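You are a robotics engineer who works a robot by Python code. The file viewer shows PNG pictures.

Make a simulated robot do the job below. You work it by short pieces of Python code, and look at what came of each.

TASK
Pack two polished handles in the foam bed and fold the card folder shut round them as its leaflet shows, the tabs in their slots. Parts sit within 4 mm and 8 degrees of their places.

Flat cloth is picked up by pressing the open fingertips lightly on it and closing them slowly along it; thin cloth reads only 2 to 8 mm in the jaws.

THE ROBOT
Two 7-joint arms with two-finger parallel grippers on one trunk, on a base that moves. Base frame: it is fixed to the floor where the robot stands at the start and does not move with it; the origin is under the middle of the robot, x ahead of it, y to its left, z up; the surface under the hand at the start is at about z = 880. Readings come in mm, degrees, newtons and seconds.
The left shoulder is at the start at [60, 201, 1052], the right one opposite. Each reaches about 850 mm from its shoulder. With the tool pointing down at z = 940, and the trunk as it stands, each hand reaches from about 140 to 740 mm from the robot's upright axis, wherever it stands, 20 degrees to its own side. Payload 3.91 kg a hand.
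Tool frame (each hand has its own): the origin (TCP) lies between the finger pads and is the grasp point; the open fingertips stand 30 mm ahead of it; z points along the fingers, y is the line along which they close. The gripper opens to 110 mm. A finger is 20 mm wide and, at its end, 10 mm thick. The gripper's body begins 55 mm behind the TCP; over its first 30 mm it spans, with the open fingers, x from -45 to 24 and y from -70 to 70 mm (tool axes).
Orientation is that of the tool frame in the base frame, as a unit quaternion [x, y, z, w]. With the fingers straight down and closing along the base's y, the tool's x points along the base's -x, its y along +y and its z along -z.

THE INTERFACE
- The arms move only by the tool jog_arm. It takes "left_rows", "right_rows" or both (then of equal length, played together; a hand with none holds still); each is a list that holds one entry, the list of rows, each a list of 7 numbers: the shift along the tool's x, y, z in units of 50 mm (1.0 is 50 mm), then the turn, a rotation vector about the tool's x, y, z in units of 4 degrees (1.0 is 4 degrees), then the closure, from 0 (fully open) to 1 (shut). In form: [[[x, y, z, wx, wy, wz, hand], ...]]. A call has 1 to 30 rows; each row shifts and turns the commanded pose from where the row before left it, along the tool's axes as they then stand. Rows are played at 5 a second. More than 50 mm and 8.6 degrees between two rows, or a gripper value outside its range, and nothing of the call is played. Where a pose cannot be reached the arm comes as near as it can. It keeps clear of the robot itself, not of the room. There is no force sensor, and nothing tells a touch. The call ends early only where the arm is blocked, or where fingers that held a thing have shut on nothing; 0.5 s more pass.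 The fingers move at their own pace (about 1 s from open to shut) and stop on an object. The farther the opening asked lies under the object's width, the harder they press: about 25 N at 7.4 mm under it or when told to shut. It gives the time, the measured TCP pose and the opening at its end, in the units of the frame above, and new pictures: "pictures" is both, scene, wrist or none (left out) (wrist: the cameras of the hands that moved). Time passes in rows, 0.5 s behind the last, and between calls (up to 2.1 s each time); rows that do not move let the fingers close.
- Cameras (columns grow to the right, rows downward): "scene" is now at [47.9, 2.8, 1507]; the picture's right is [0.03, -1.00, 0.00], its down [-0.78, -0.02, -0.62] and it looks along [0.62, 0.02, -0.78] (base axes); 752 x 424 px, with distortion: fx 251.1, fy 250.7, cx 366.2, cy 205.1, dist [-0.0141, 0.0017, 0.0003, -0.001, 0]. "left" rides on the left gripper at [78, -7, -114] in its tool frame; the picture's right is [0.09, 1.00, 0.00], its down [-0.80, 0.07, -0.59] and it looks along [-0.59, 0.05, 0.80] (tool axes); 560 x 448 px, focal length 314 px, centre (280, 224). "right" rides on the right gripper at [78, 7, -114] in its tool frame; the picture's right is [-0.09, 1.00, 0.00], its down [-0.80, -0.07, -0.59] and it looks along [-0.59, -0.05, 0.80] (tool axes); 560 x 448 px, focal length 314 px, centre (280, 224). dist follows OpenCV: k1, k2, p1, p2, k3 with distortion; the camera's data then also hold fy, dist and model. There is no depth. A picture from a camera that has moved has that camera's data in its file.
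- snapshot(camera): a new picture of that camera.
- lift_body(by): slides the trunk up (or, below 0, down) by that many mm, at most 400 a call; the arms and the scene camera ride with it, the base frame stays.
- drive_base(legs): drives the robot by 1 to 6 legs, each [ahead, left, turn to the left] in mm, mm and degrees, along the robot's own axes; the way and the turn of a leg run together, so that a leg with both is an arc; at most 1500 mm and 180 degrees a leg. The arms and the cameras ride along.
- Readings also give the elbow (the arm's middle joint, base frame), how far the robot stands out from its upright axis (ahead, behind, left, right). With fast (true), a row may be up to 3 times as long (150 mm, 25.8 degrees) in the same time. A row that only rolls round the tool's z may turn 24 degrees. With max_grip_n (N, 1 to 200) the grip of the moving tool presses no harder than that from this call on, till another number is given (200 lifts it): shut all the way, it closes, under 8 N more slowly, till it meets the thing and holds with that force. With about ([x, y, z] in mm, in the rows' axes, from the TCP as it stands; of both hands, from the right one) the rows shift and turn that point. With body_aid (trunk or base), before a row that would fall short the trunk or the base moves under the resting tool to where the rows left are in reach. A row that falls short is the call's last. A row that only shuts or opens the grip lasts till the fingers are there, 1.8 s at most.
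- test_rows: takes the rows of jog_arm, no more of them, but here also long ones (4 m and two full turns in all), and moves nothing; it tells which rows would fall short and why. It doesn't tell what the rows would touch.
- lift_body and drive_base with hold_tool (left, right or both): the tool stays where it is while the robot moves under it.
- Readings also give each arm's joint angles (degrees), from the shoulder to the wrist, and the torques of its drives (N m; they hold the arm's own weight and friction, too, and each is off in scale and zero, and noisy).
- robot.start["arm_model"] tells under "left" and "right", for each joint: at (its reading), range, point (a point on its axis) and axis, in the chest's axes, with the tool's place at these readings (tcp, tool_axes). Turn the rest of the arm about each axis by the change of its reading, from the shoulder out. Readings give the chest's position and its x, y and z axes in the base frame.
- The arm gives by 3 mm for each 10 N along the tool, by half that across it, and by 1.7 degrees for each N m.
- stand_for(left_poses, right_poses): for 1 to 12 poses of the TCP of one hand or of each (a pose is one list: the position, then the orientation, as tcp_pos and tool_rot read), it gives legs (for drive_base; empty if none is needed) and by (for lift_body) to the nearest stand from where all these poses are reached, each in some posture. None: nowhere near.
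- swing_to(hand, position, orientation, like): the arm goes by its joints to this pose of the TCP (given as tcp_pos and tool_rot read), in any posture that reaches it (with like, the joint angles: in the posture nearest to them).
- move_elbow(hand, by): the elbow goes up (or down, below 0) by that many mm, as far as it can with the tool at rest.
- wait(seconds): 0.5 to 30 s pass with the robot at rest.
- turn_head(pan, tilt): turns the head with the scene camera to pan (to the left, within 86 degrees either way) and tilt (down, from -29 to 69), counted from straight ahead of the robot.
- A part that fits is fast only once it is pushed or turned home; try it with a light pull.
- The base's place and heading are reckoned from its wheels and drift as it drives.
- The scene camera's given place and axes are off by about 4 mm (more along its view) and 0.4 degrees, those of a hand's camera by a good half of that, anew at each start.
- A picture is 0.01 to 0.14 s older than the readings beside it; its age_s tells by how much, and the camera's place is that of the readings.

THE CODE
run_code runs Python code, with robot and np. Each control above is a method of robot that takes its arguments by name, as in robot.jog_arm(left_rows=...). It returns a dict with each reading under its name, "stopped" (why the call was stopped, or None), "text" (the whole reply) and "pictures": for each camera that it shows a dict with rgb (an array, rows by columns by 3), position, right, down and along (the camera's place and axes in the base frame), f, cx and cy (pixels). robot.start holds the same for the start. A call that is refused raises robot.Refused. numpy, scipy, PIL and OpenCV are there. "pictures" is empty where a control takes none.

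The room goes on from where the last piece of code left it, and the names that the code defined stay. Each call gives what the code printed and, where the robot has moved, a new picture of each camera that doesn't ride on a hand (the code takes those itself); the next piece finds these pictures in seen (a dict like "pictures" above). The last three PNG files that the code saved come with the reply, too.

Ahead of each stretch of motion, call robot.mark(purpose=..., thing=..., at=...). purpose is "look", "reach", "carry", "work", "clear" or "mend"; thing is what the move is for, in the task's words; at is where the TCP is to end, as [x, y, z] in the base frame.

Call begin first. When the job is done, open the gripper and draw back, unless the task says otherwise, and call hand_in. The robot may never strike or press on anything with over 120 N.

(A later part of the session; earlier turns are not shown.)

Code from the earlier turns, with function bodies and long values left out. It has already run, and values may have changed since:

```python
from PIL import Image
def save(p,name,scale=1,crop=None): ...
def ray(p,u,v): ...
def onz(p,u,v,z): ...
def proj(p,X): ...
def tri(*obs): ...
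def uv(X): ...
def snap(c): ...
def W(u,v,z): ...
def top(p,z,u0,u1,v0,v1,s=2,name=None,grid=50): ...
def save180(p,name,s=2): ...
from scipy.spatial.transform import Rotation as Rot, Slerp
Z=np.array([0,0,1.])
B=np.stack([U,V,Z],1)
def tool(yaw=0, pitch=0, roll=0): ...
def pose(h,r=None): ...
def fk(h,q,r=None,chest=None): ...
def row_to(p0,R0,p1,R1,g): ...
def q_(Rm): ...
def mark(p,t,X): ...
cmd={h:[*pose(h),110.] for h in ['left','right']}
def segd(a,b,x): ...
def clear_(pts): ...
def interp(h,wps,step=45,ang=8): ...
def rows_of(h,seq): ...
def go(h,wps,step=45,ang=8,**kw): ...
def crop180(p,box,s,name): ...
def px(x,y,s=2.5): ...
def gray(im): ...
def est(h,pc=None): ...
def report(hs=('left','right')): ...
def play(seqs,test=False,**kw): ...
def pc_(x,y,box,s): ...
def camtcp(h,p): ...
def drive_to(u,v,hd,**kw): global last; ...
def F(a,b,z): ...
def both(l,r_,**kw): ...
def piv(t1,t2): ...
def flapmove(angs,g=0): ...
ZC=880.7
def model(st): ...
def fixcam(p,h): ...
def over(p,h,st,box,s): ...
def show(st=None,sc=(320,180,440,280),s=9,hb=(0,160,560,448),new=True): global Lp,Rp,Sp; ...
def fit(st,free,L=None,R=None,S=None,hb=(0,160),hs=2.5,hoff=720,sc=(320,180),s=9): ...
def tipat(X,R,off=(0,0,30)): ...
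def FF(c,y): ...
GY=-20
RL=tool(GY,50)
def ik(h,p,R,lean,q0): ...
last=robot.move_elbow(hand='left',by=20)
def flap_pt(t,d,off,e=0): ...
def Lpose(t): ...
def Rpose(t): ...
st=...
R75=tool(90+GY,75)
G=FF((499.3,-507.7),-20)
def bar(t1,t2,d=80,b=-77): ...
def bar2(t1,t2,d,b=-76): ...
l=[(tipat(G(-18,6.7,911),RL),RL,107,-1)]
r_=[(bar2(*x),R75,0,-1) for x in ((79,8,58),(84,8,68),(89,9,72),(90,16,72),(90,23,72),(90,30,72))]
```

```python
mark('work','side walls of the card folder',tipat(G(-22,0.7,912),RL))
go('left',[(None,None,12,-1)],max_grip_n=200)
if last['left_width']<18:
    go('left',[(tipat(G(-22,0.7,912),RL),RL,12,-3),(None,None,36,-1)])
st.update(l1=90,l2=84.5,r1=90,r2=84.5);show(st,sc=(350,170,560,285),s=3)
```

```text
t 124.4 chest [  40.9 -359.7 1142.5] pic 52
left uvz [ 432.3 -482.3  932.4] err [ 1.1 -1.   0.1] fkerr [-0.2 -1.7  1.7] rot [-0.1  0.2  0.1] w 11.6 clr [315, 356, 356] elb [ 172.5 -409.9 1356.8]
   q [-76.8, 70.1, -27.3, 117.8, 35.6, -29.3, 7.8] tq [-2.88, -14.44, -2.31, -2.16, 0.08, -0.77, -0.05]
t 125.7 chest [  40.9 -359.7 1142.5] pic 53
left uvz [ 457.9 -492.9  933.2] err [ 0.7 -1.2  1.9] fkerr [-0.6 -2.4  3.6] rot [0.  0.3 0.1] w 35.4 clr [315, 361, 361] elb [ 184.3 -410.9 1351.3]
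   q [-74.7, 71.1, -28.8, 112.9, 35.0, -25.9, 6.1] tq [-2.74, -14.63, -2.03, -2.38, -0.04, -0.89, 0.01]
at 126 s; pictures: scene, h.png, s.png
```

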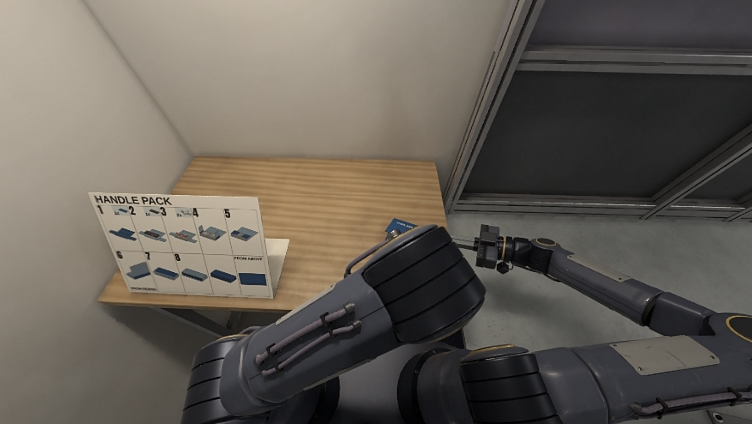

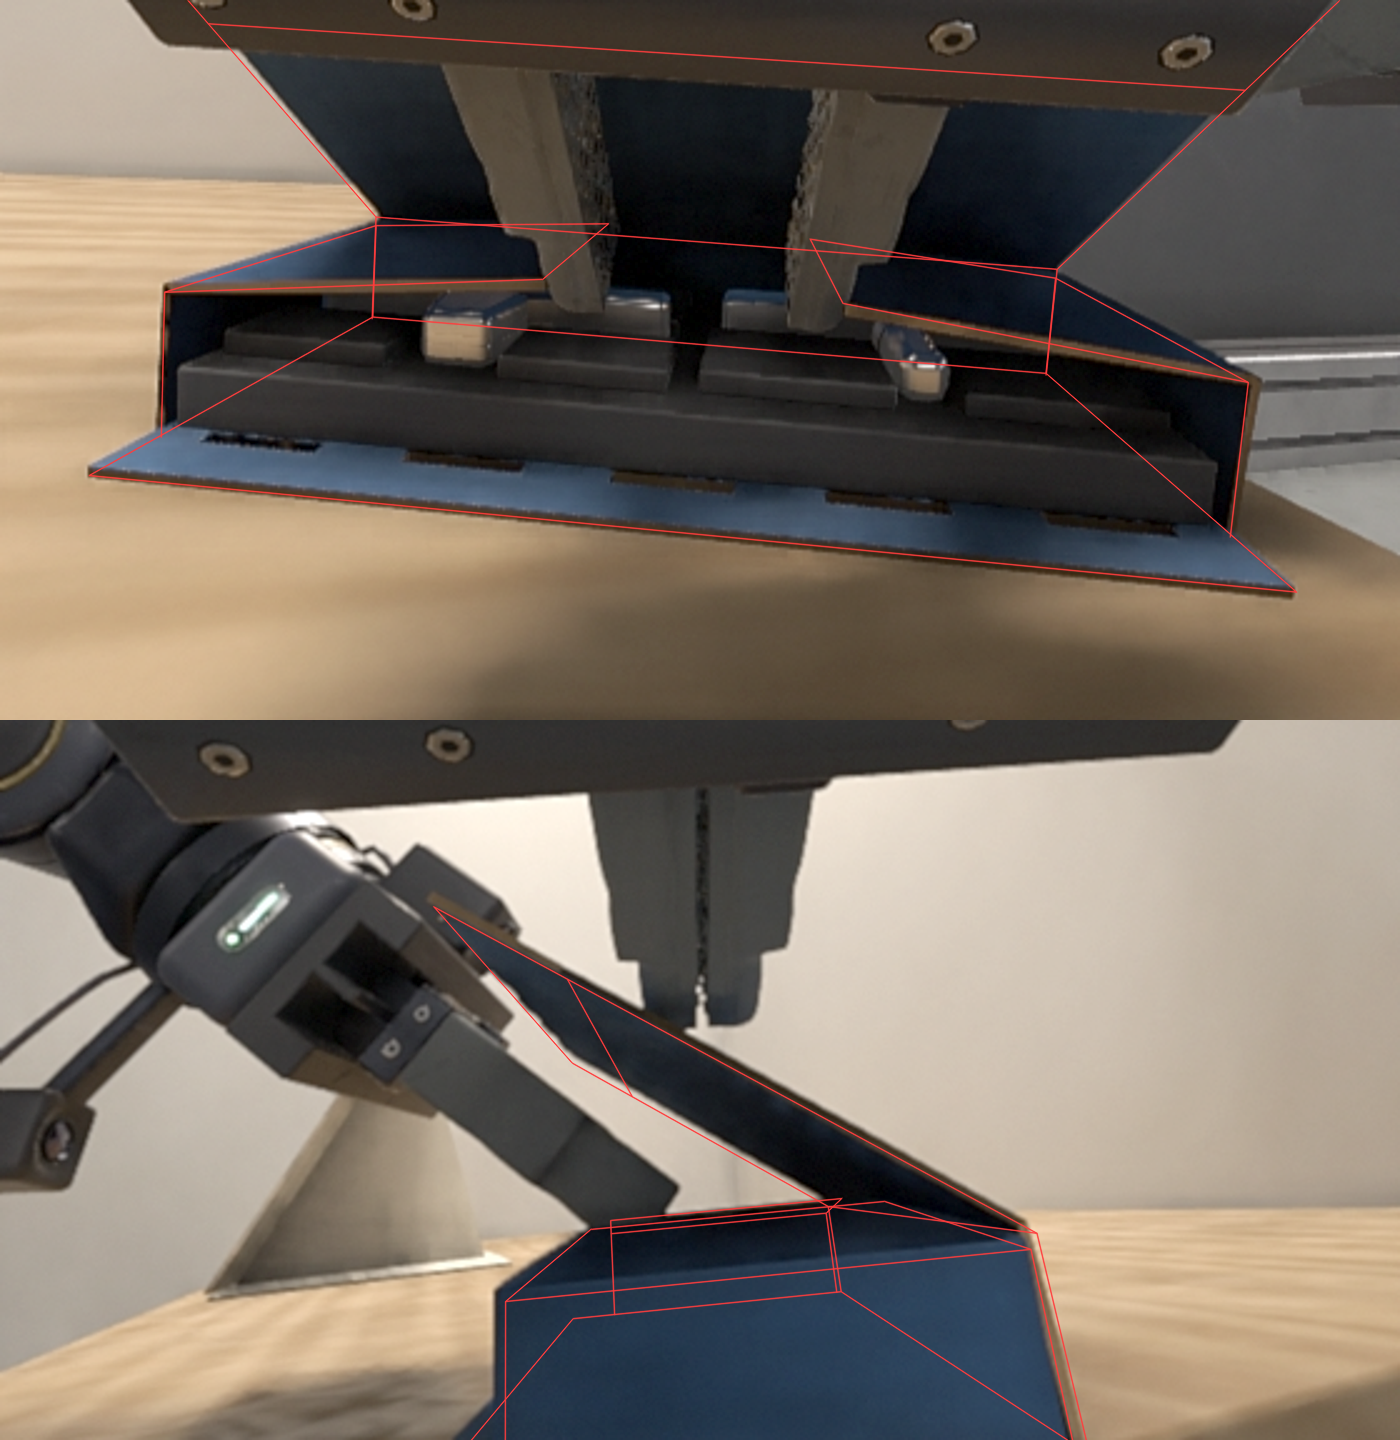

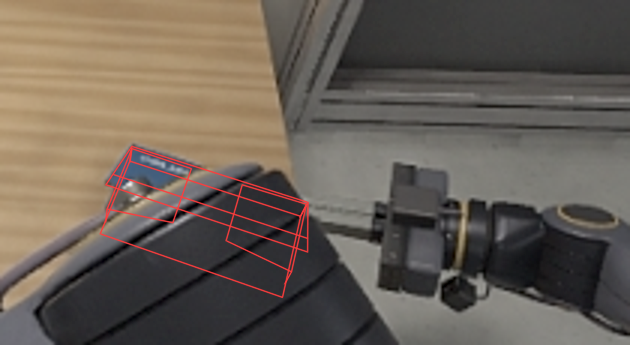

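```python
go('left',[(tipat(G(-22,1.2,912),RL),RL,40,-1),(None,None,40,-2)])
go('left',[(None,None,20,-1)])
st.update(l1=88,l2=86.5,r1=88,r2=86.5);show(st,sc=(350,170,560,285),s=3)
```

```text
t 126.9 chest [  41.  -359.7 1142.5] pic 54
left uvz [ 457.6 -492.5  933.2] err [ 0.1 -1.3  1.9] fkerr [-1.1 -2.4  2.6] rot [0.1 0.2 0.2] w 40.3 clr [315, 360, 360] elb [ 185.5 -410.6 1351.2]
   q [-74.5, 71.1, -28.6, 113.0, 34.8, -26.1, 6.2] tq [-2.88, -14.28, -1.94, -2.13, 0.0, -0.64, -0.01]
t 128.1 chest [  40.9 -359.7 1142.5] pic 55
left uvz [ 457.6 -492.3  933.7] err [ 0.2 -1.1  2.4] fkerr [-0.8 -1.6  2.3] rot [-0.   0.   0.1] w 19.9 clr [315, 359, 359] elb [ 186.5 -410.3 1351.1]
   q [-74.3, 71.1, -28.5, 113.1, 34.6, -26.4, 6.3] tq [-3.12, -15.08, -2.3, -2.27, -0.01, -0.81, -0.04]
at 128 s; pictures: scene, h.png, s.png
```

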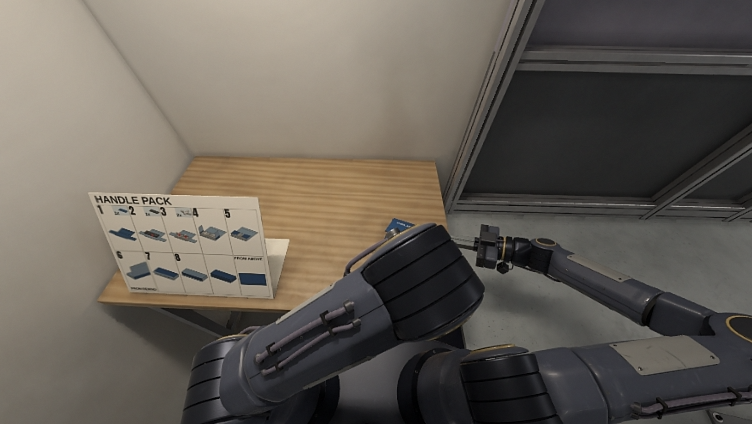

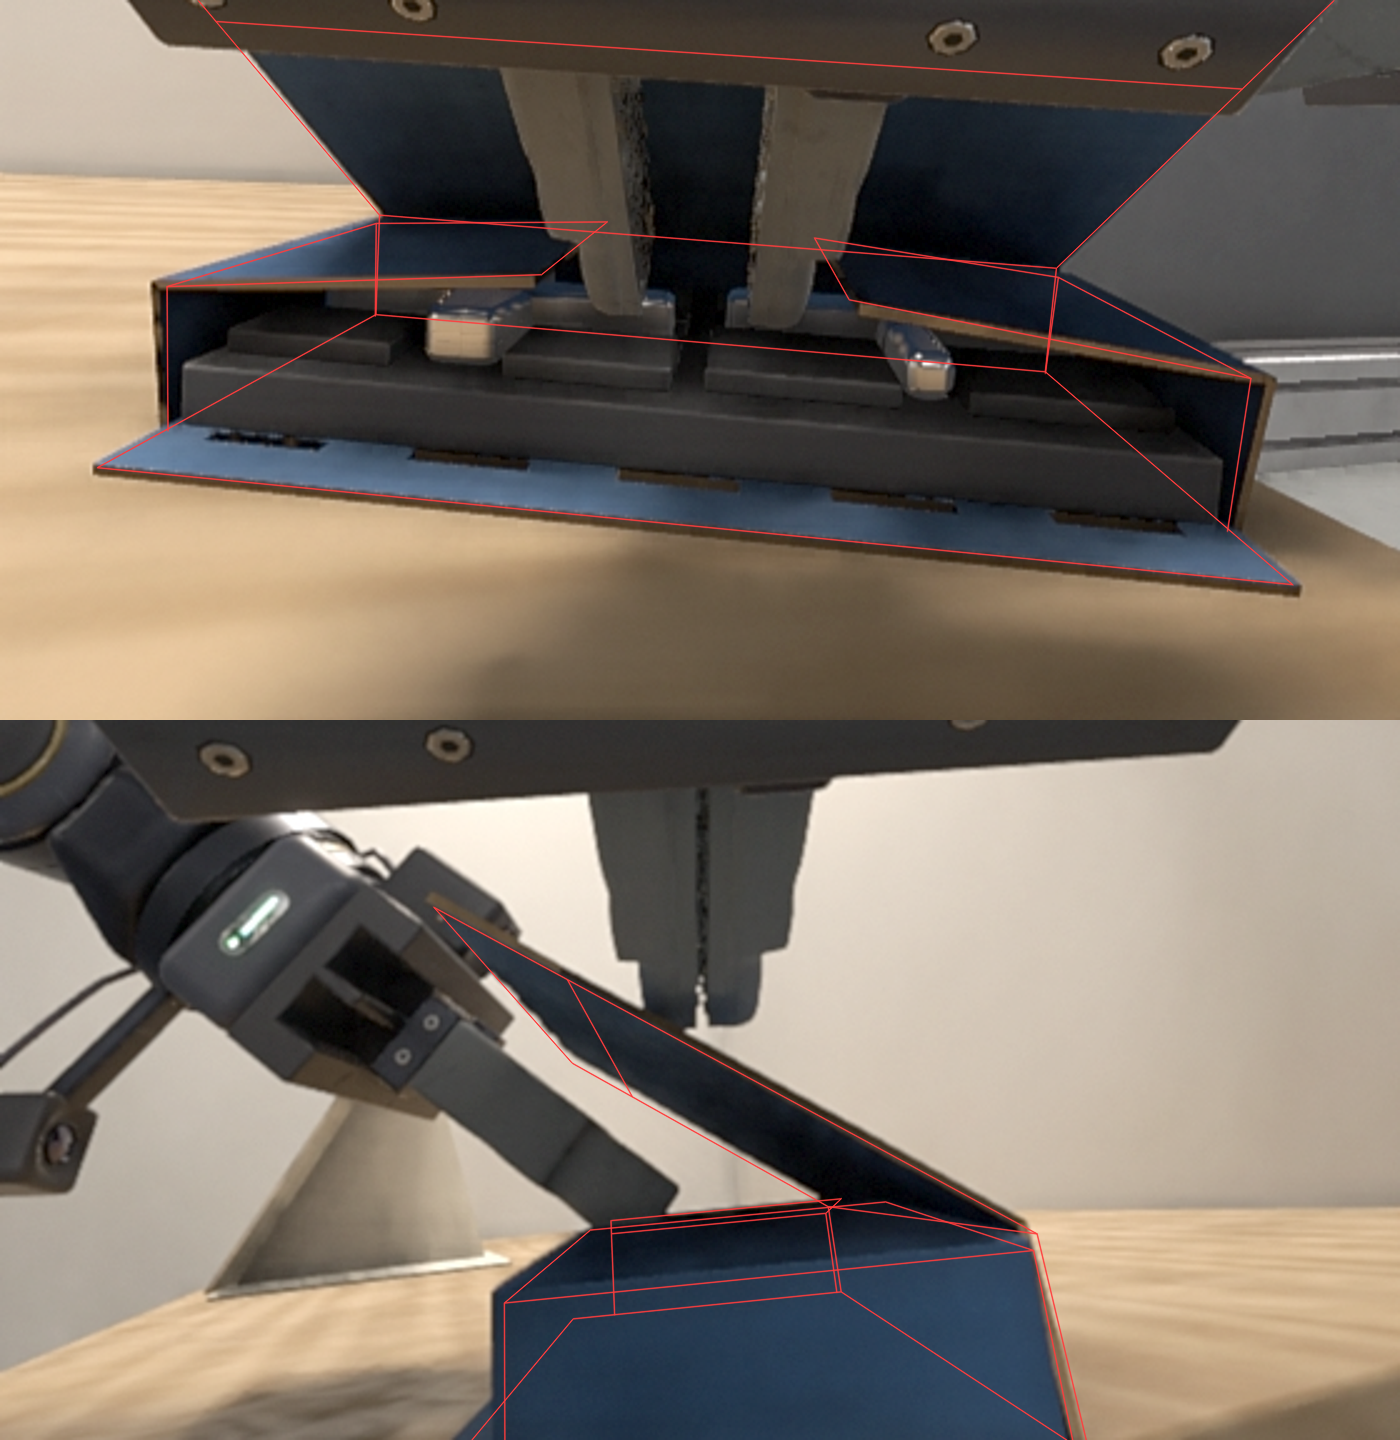

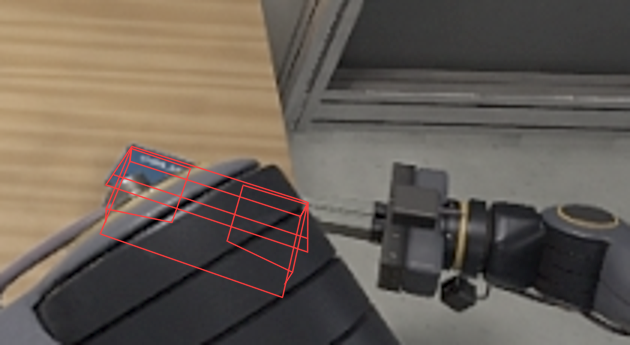

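```python
R55=tool(90+GY,55)
def bar3(t1,t2,d,pitch,b=-79):
    a1=np.radians(t1);ph=np.radians(t1+t2);Rm=tool(90+GY,pitch)
    a=43.3+30*np.cos(a1)+d*np.cos(ph)+.7*np.sin(ph)+8;z=ZC+30*np.sin(a1)+d*np.sin(ph)-.7*np.cos(ph)
    return tipat(G(a,b,z),Rm,(9.5,0,30)),Rm
l=[(tipat(G(-60,1,916),RL),RL,20,-2),(tipat(G(-100,12,922),RL),RL,30,-2)]
r_=[(None,None,0,-3)]+[(*bar3(91,t,72,p),0,-1) for t,p in ((62,72),(68,68),(74,64),(80,60),(85,57),(88,55))]
both(l,r_,test=True)
mark('work','lid of the card folder',r_[-1][0])
both(l,r_);st.update(b2=88,l1=89,l2=90,r1=89,r2=90);show(st,sc=(350,170,560,285),s=3)
```

```text
9 every row is in reach
t 130.3 chest [  40.9 -359.4 1142.5] pic 56
left uvz [ 388.  -455.4  940.4] err [ 0.2 -1.1 -0.9] fkerr [ 0.1 -1.4 -0.1] rot [-0.   0.1  0.1] w 29.9 clr [315, 346, 341] elb [ 150.7 -401.5 1372. ]
   q [-80.6, 67.0, -25.0, 127.1, 37.3, -34.5, 9.9] tq [-1.84, -12.83, -1.81, -1.44, 0.0, -0.82, 0.0]
right uvz [ 446.1 -590.4  939.2] err [0.3 2.3 1.6] fkerr [-0.3  0.7  2. ] rot [-0.1  0.1  0.3] w 0.4 clr [562, 660, 510] elb [ 184.6 -865.5 1262.9]
   q [71.2, 49.8, 46.2, 113.9, 4.8, 32.4, -113.3] tq [-2.63, -14.11, 3.63, -0.65, 0.21, 0.21, 0.12]
at 130 s; pictures: scene, h.png, s.png
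```

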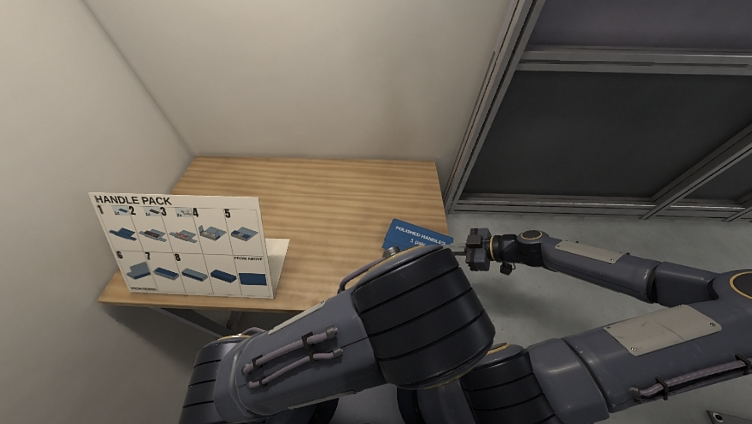

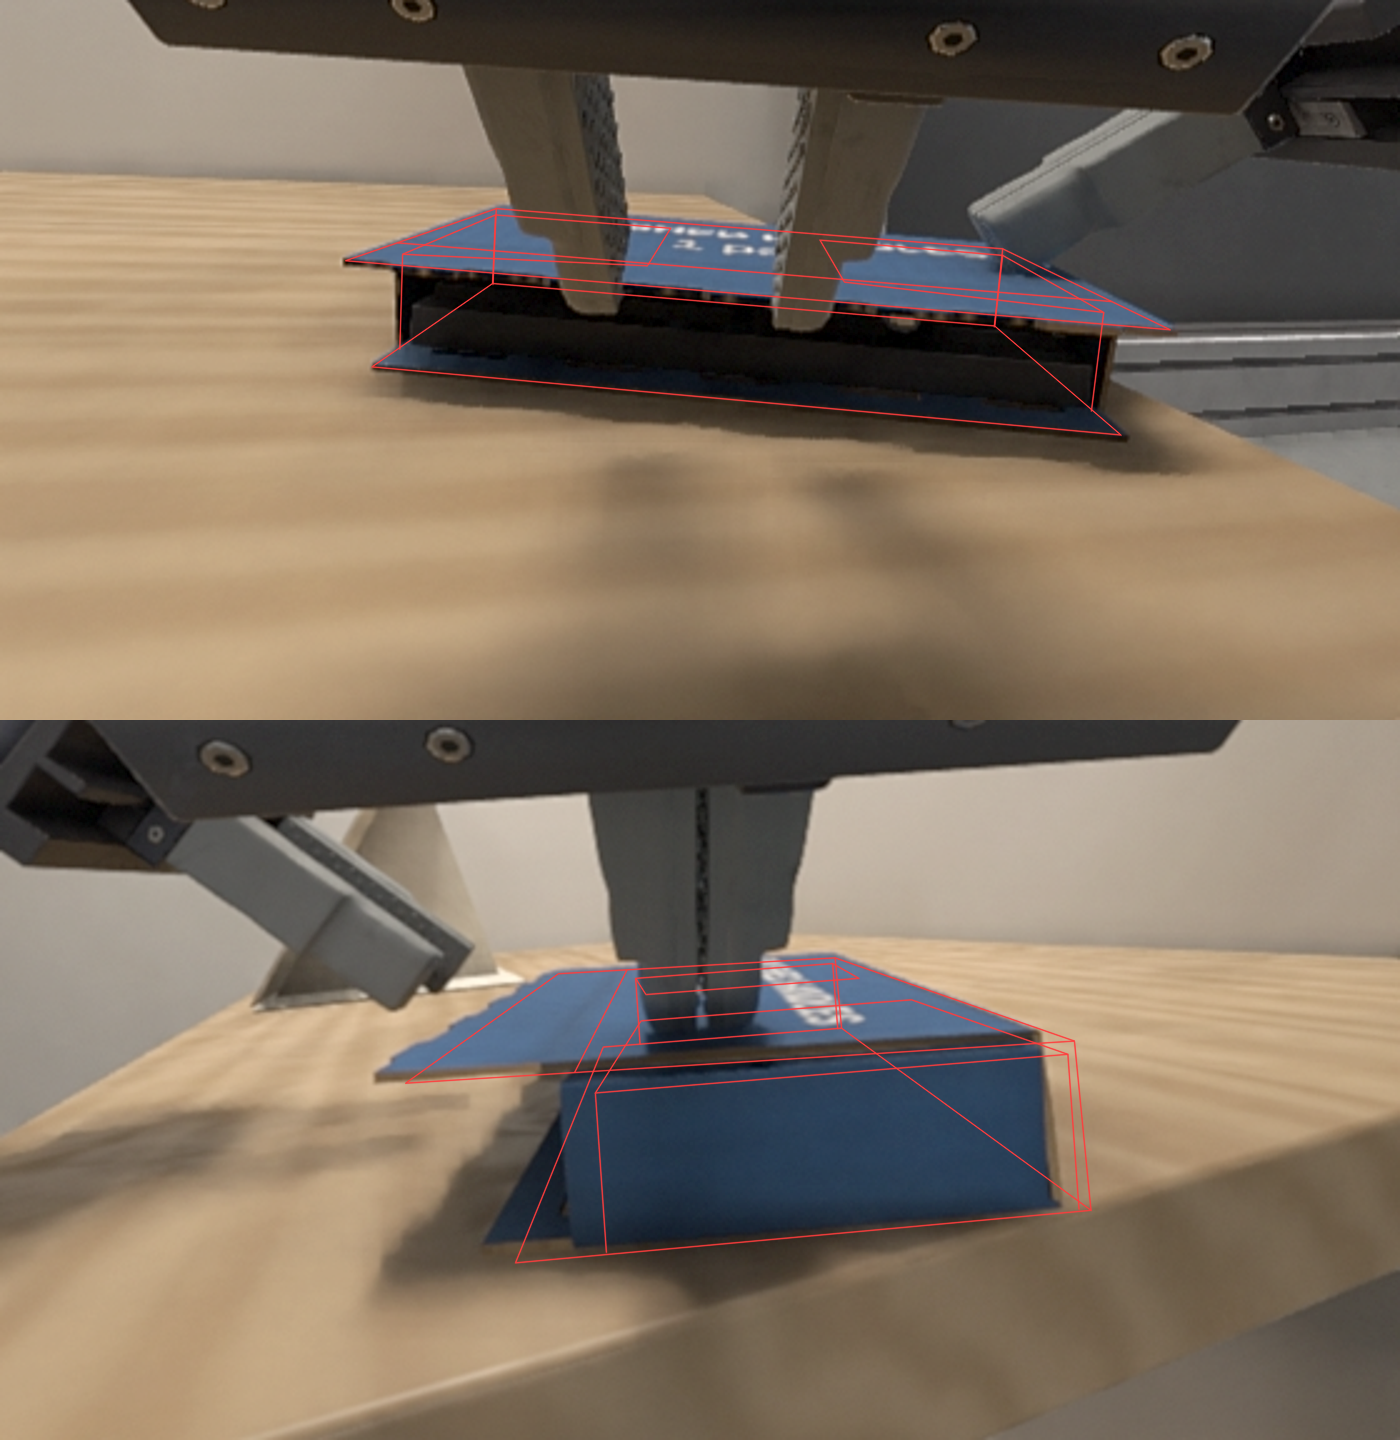

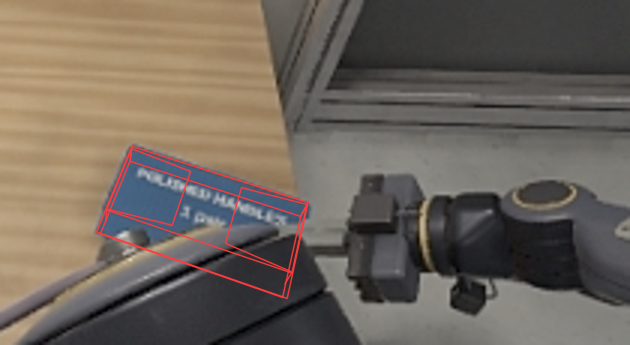

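```python
st=fit(st,['u','v','yaw','l1','r1','b1','b2'],L=dict(lipl=(371,367),lipr=(1129,439),l0n=(399,347),r0n=(1104,409),b3l=(344,261),b3r=(1178,332),b1l=(500,205)),R=dict(lipr=(481,1246),r1n=(561,1078),r0n=(574,1247),r0f=(1052,1208),b1r=(1040,1032),b2r=(540,1067),b3r=(376,1080),b1l=(835,956)))
G=FF((st['u'],st['v']),st['yaw']);GY2=st['yaw']
RP=tool(-90+GY2,40)
def pin(a,z,b=40): return tipat(G(a,b,z),RP,(9.5,0,30))
Rm=tool(GY2-45,30)
wp=[(tipat(G(-60,50,965),Rm),Rm,80),(pin(-8.5,940),RP,110)]
go('left',wp+[(pin(-8.5,890),RP,110),(pin(0,887),RP,110)],test=True)
for lean in (0,20,40): print(ik('left',pin(0,890),RP,lean,[-30,60,0,90,100,-30,-100]),ik('left',pin(0,890),RP,lean,[-30,60,0,90,-20,30,-50])[0])
```

```text
{'u': 496.2, 'v': -507.2, 'yaw': -21.4, 'l1': 89.0, 'l2': 90, 'r1': 94.4, 'r2': 90, 'b1': 91.1, 'b2': 88.4, 'b3': 0} rms 1.05 off  [[-0.2  0.7 -1.3]
 [ 0.2 -0.7 -1.8]
 [ 0.   0.   0. ]]
16 every row is in reach
(array([ -29.9,   68.7,  -19.9,   79.1,   51.8,   54.8, -126.8]), np.float64(0.0), array([ 372.5, -263. , 1312. ]), [231, 210, 284]) [ -29.9   68.7  -19.9   79.1   51.8   54.8 -126.8]
(array([ -16.9,   66.7,    0.9,   79.1,   28.4,   46.3, -113.7]), np.float64(0.0), array([ 396.2, -196.4, 1299.7]), [179, 164, 284]) [ -16.9   66.7    0.9   79.1   28.4   46.3 -113.7]
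(array([ -4. ,  69.1,  21.7,  79.1,   0.3,  43. , -95.5]), np.float64(0.0), array([ 414. , -136.7, 1264.2]), [118, 108, 284]) [ -4.   69.1  21.7  79.1   0.3  43.  -95.5]
at 130 s; pictures: scene
```

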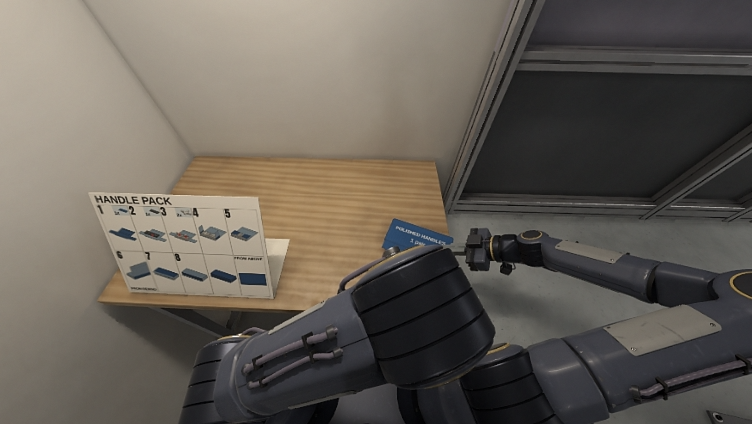

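```python
q0=np.array(last['left_joint angles']);q1=ik('left',pin(-8.5,935),RP,15,[-20,60,0,80,30,50,-110])[0]
path=[];n=14
tip0=cmd['left'][0]+cmd['left'][1][:,2]*30;tip1=pin(-8.5,935)+RP[:,2]*30
for i in range(1,n+1):
    t=i/n;pts,Rq=fk('left',q0+(q1-q0)*t);Rq=Rot.from_matrix(Rq).as_matrix() if i<n else RP
    tip=tip0+(tip1-tip0)*t+Z*28*np.sin(np.pi*t)**.8
    path.append((tipat(tip,Rq),Rq,30+80*min(1,t*1.3)))
    if i%2==0: print(uv(pts[-1]+Rq[:,2]*30),uv(tip),B.T@Rq[:,2]*10)
mark('reach','front wall of the card folder',pin(-8.5,915))
go('left',path[:7],ang=8.5);
```

```text
[ 413.3 -471.9  889.6] [ 422.4 -463.9  939.1] [ 5.8 -2.3 -7.8]
[ 416.5 -482.8  870. ] [ 435.4 -465.5  950.5] [ 4.2 -2.3 -8.8]
[ 422.5 -493.9  863.3] [ 448.3 -467.1  957.6] [ 2.6 -2.7 -9.3]
[ 433.8 -501.9  868.9] [ 461.3 -468.7  960.4] [ 1.  -3.4 -9.4]
[ 451.2 -503.3  885.3] [ 474.3 -470.4  958.6] [-0.3 -4.2 -9.1]
[ 474.  -494.8  910.1] [ 487.3 -472.   952.7] [-1.5 -5.1 -8.5]
[ 500.2 -473.6  941.1] [ 500.2 -473.6  941.1] [-2.3 -6.  -7.7]
t 133.0 chest [  41.7 -359.  1140.7] pic 57
left uvz [ 451.4 -459.1  986.9] err [ 2.  -0.3 -0.7] fkerr [ 0.9  0.4 -1. ] rot [-0.   0.   0.1] w 81.6 clr [312, 291, 309] elb [ 265.8 -260.3 1417.4]
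   q [-49.1, 48.4, -15.5, 105.1, 9.6, 21.0, -31.8] tq [-3.87, -13.71, 0.79, -4.51, -0.03, -0.27, -0.04]
at 133 s; pictures: scene
```

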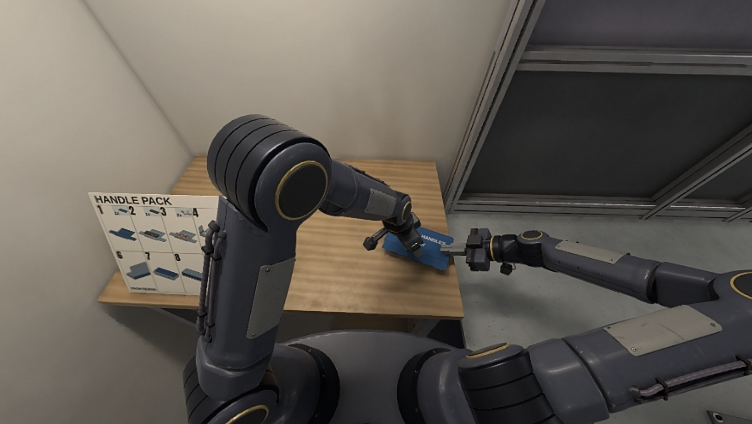

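```python
go('left',path[7:]+[(pin(-8.5,916),RP,110,10)],ang=8.5);show(st,sc=(350,200,500,290),s=7)
```

```text
t 135.3 chest [  42.1 -358.7 1140.5] pic 58
left uvz [ 507.4 -455.1  945.2] err [0.1 0.5 0.1] fkerr [-0.7 -0.3  0.2] rot [-0.2 -0.1  0.2] w 109.7 clr [145, 127, 271] elb [ 402.2 -136.5 1291.7]
   q [-6.2, 63.9, 19.4, 82.9, 5.3, 43.0, -96.9] tq [-6.41, -16.48, 4.18, -3.02, 0.4, -0.02, 0.0]
at 135 s; pictures: scene, h.png, s.png
```

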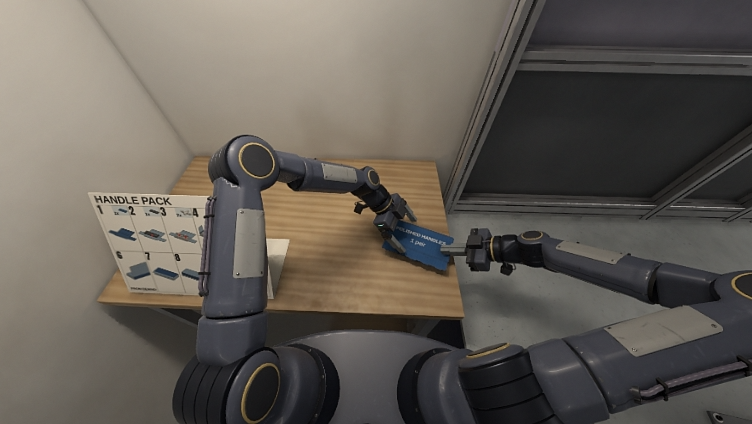

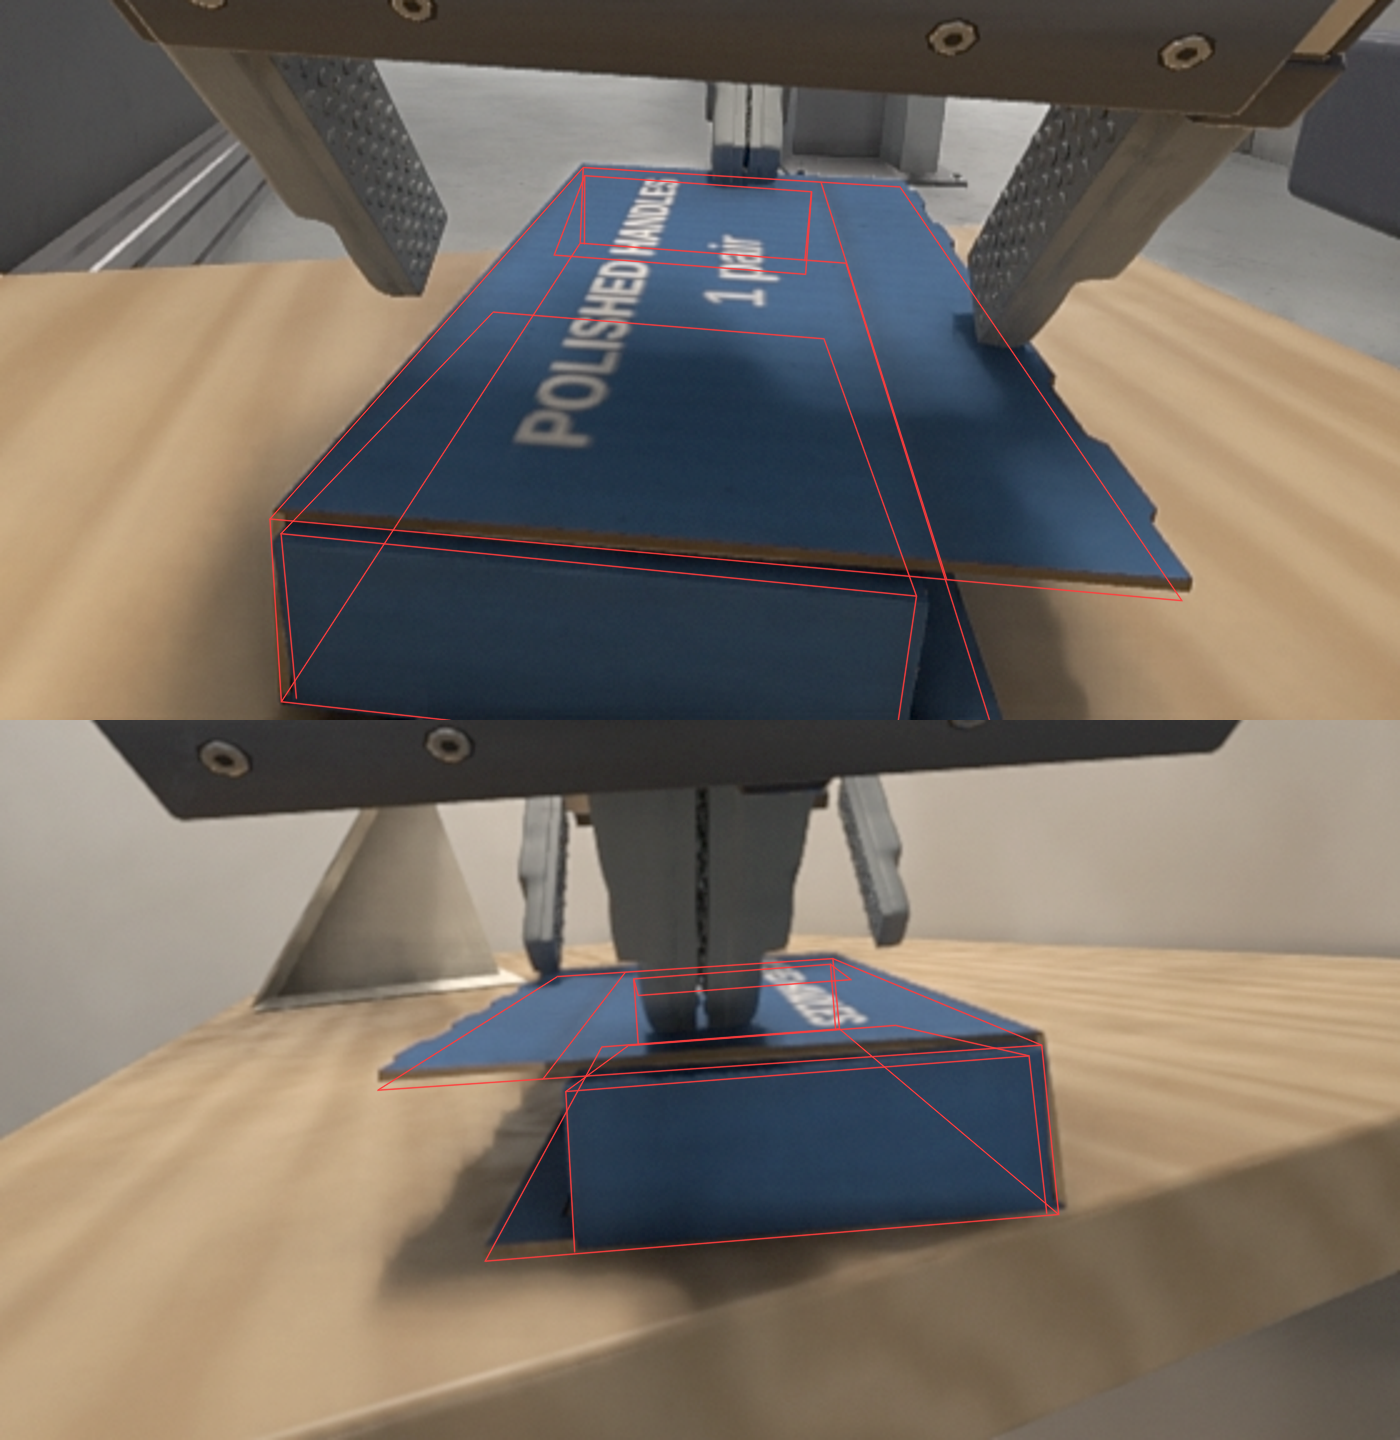

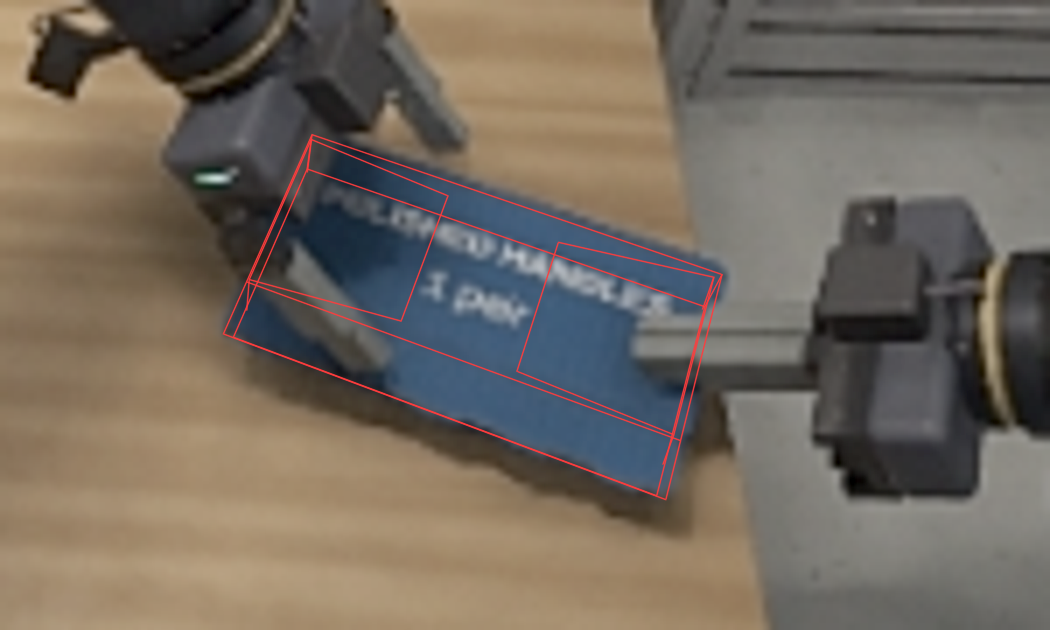

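```python
mark('work','front wall of the card folder',pin(0,890))
pr0=cmd['right'][0].copy()
both([(pin(-9,895),RP,110,-6)],[(pr0-Z*2.5,R55,0,-2)]);st.update(b3=42,b2=89);show(st,sc=(350,200,500,290),s=5)
```

```text
t 136.8 chest [  40.5 -358.2 1141.3] pic 59
left uvz [ 504.6 -456.5  926.1] err [-2.2 -1.   2. ] fkerr [-2.4 -0.8  2.9] rot [-0.3  0.8  0.2] w 110.0 clr [133, 118, 276] elb [ 407.4 -138.6 1278.2]
   q [-5.6, 66.6, 19.2, 81.8, 5.0, 42.5, -97.7] tq [-5.71, -13.85, 2.23, -2.55, -0.41, -0.54, -0.19]
right uvz [ 445.5 -590.7  937.7] err [-0.3  1.9  2.5] fkerr [-2.   0.5  2.1] rot [ 0.2 -0.2  0.4] w 0.4 clr [561, 661, 511] elb [ 182.4 -865.4 1260.1]
   q [71.7, 50.1, 46.3, 113.9, 4.7, 32.5, -113.7] tq [-2.24, -13.49, 2.58, -0.74, -0.15, -0.16, 0.1]
at 137 s; pictures: scene, h.png, s.png
```

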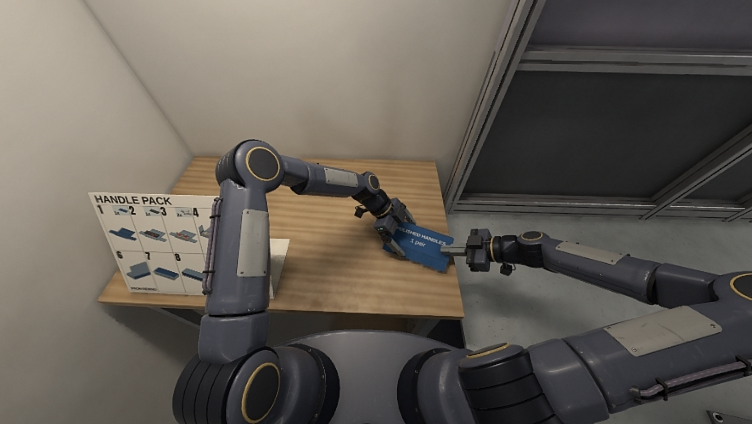

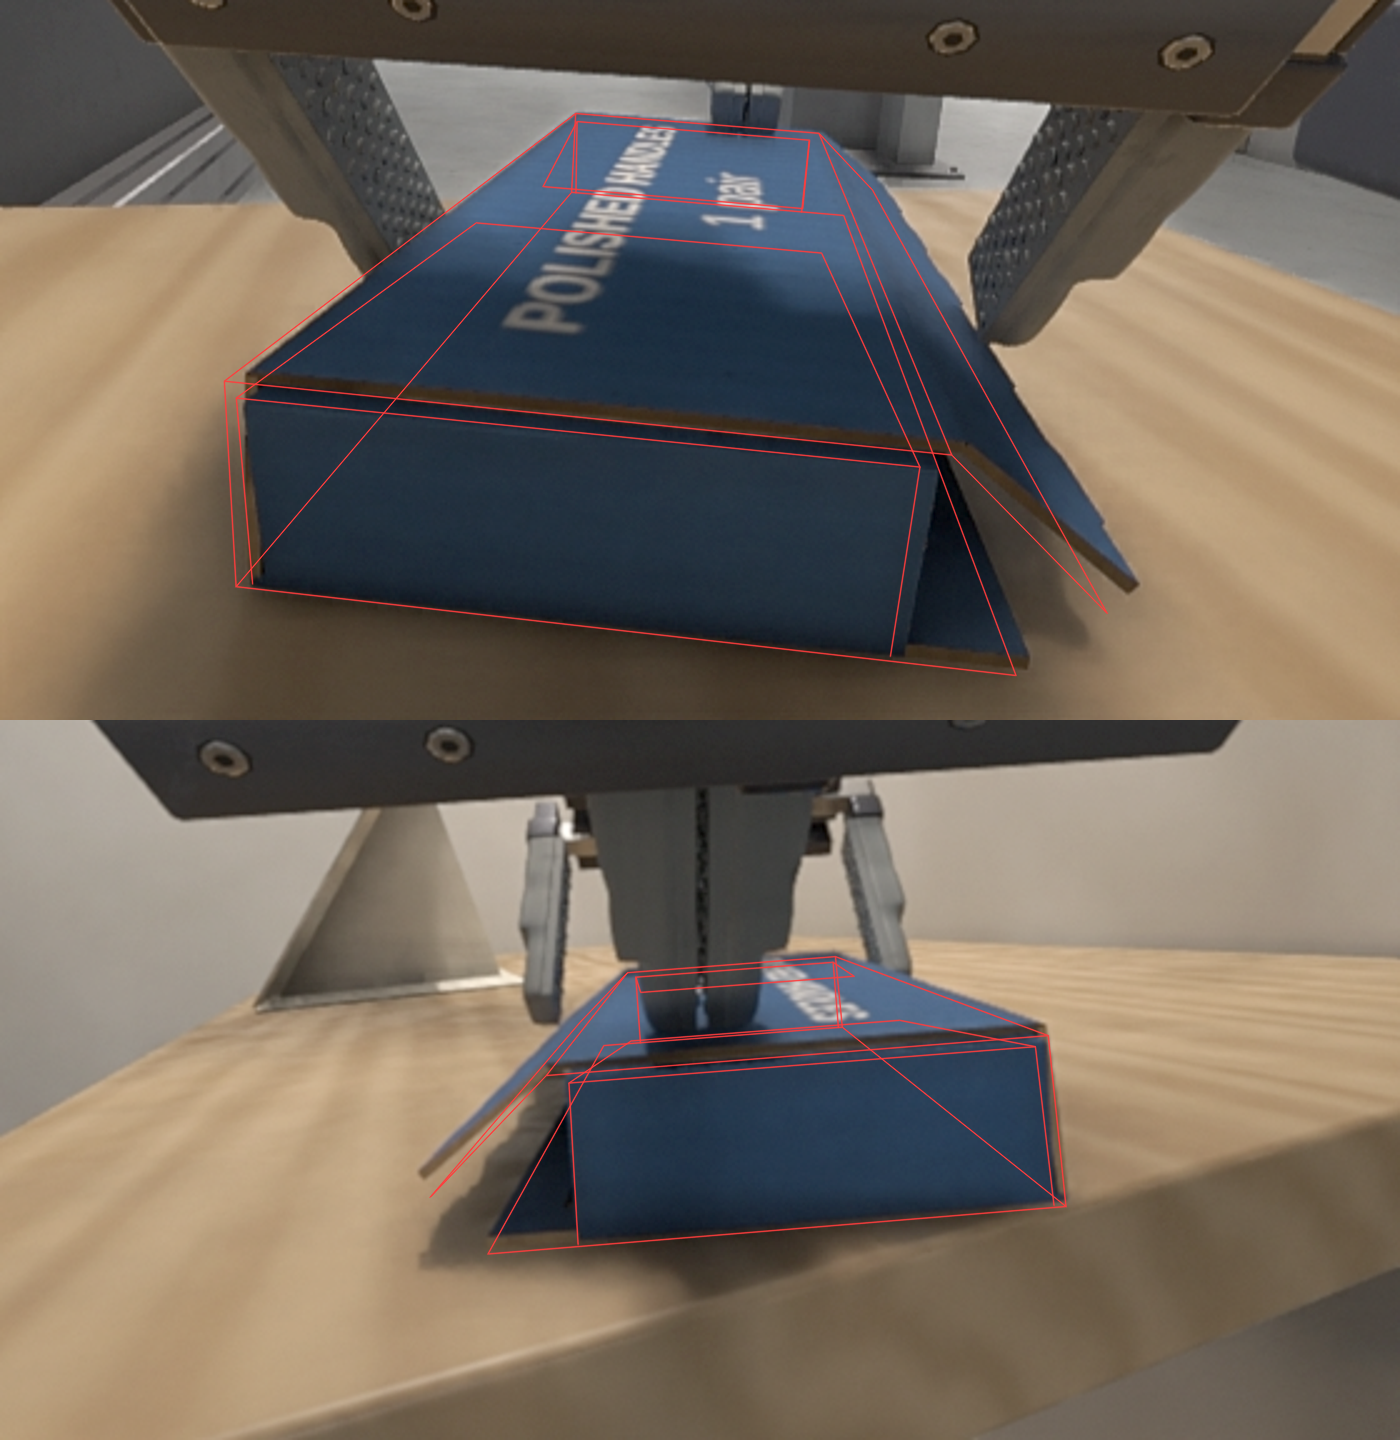

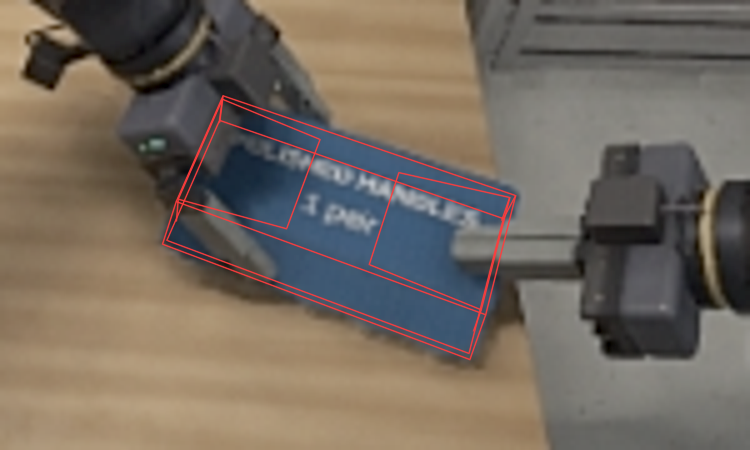

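```python
both([(pin(-6,891.5),RP,110,-2),(pin(-3,891),RP,103,-2)],[(None,R55,0,-2),(pr0+Z*2,R55,0,-2)]);st.update(b3=58);show(st,sc=(350,200,500,290),s=5)
def zoom(lb=(300,300,480,448),rb=(150,270,330,418),s=6):
    Image.fromarray(np.hstack([over(Lp,'left',None,lb,s),over(Rp,'right',None,rb,s)])).save('z.png')
zoom(s=5)
```

```text
t 137.8 chest [  42.  -358.3 1141.5] pic 60
left uvz [ 510.  -458.   921.6] err [-2.4 -0.3  1.6] fkerr [-3.4 -0.4  2.8] rot [ 0.   0.3 -0.1] w 105.1 clr [130, 118, 281] elb [ 410.6 -142.4 1275.1]
   q [-6.0, 67.4, 18.9, 80.7, 4.6, 42.7, -97.8] tq [-5.51, -15.23, 2.92, -3.59, -0.17, -0.47, -0.15]
right uvz [ 445.3 -590.5  939.3] err [-0.5  2.2 -0.4] fkerr [-0.4  2.7  0.9] rot [-0.1  0.1  0.3] w 0.4 clr [560, 658, 508] elb [ 184.6 -864.  1263.6]
   q [71.4, 49.5, 46.5, 114.3, 4.9, 32.3, -113.2] tq [-3.17, -14.36, 4.47, -0.46, 0.5, 0.41, 0.13]
at 138 s; pictures: scene, h.png, s.png, z.png
```

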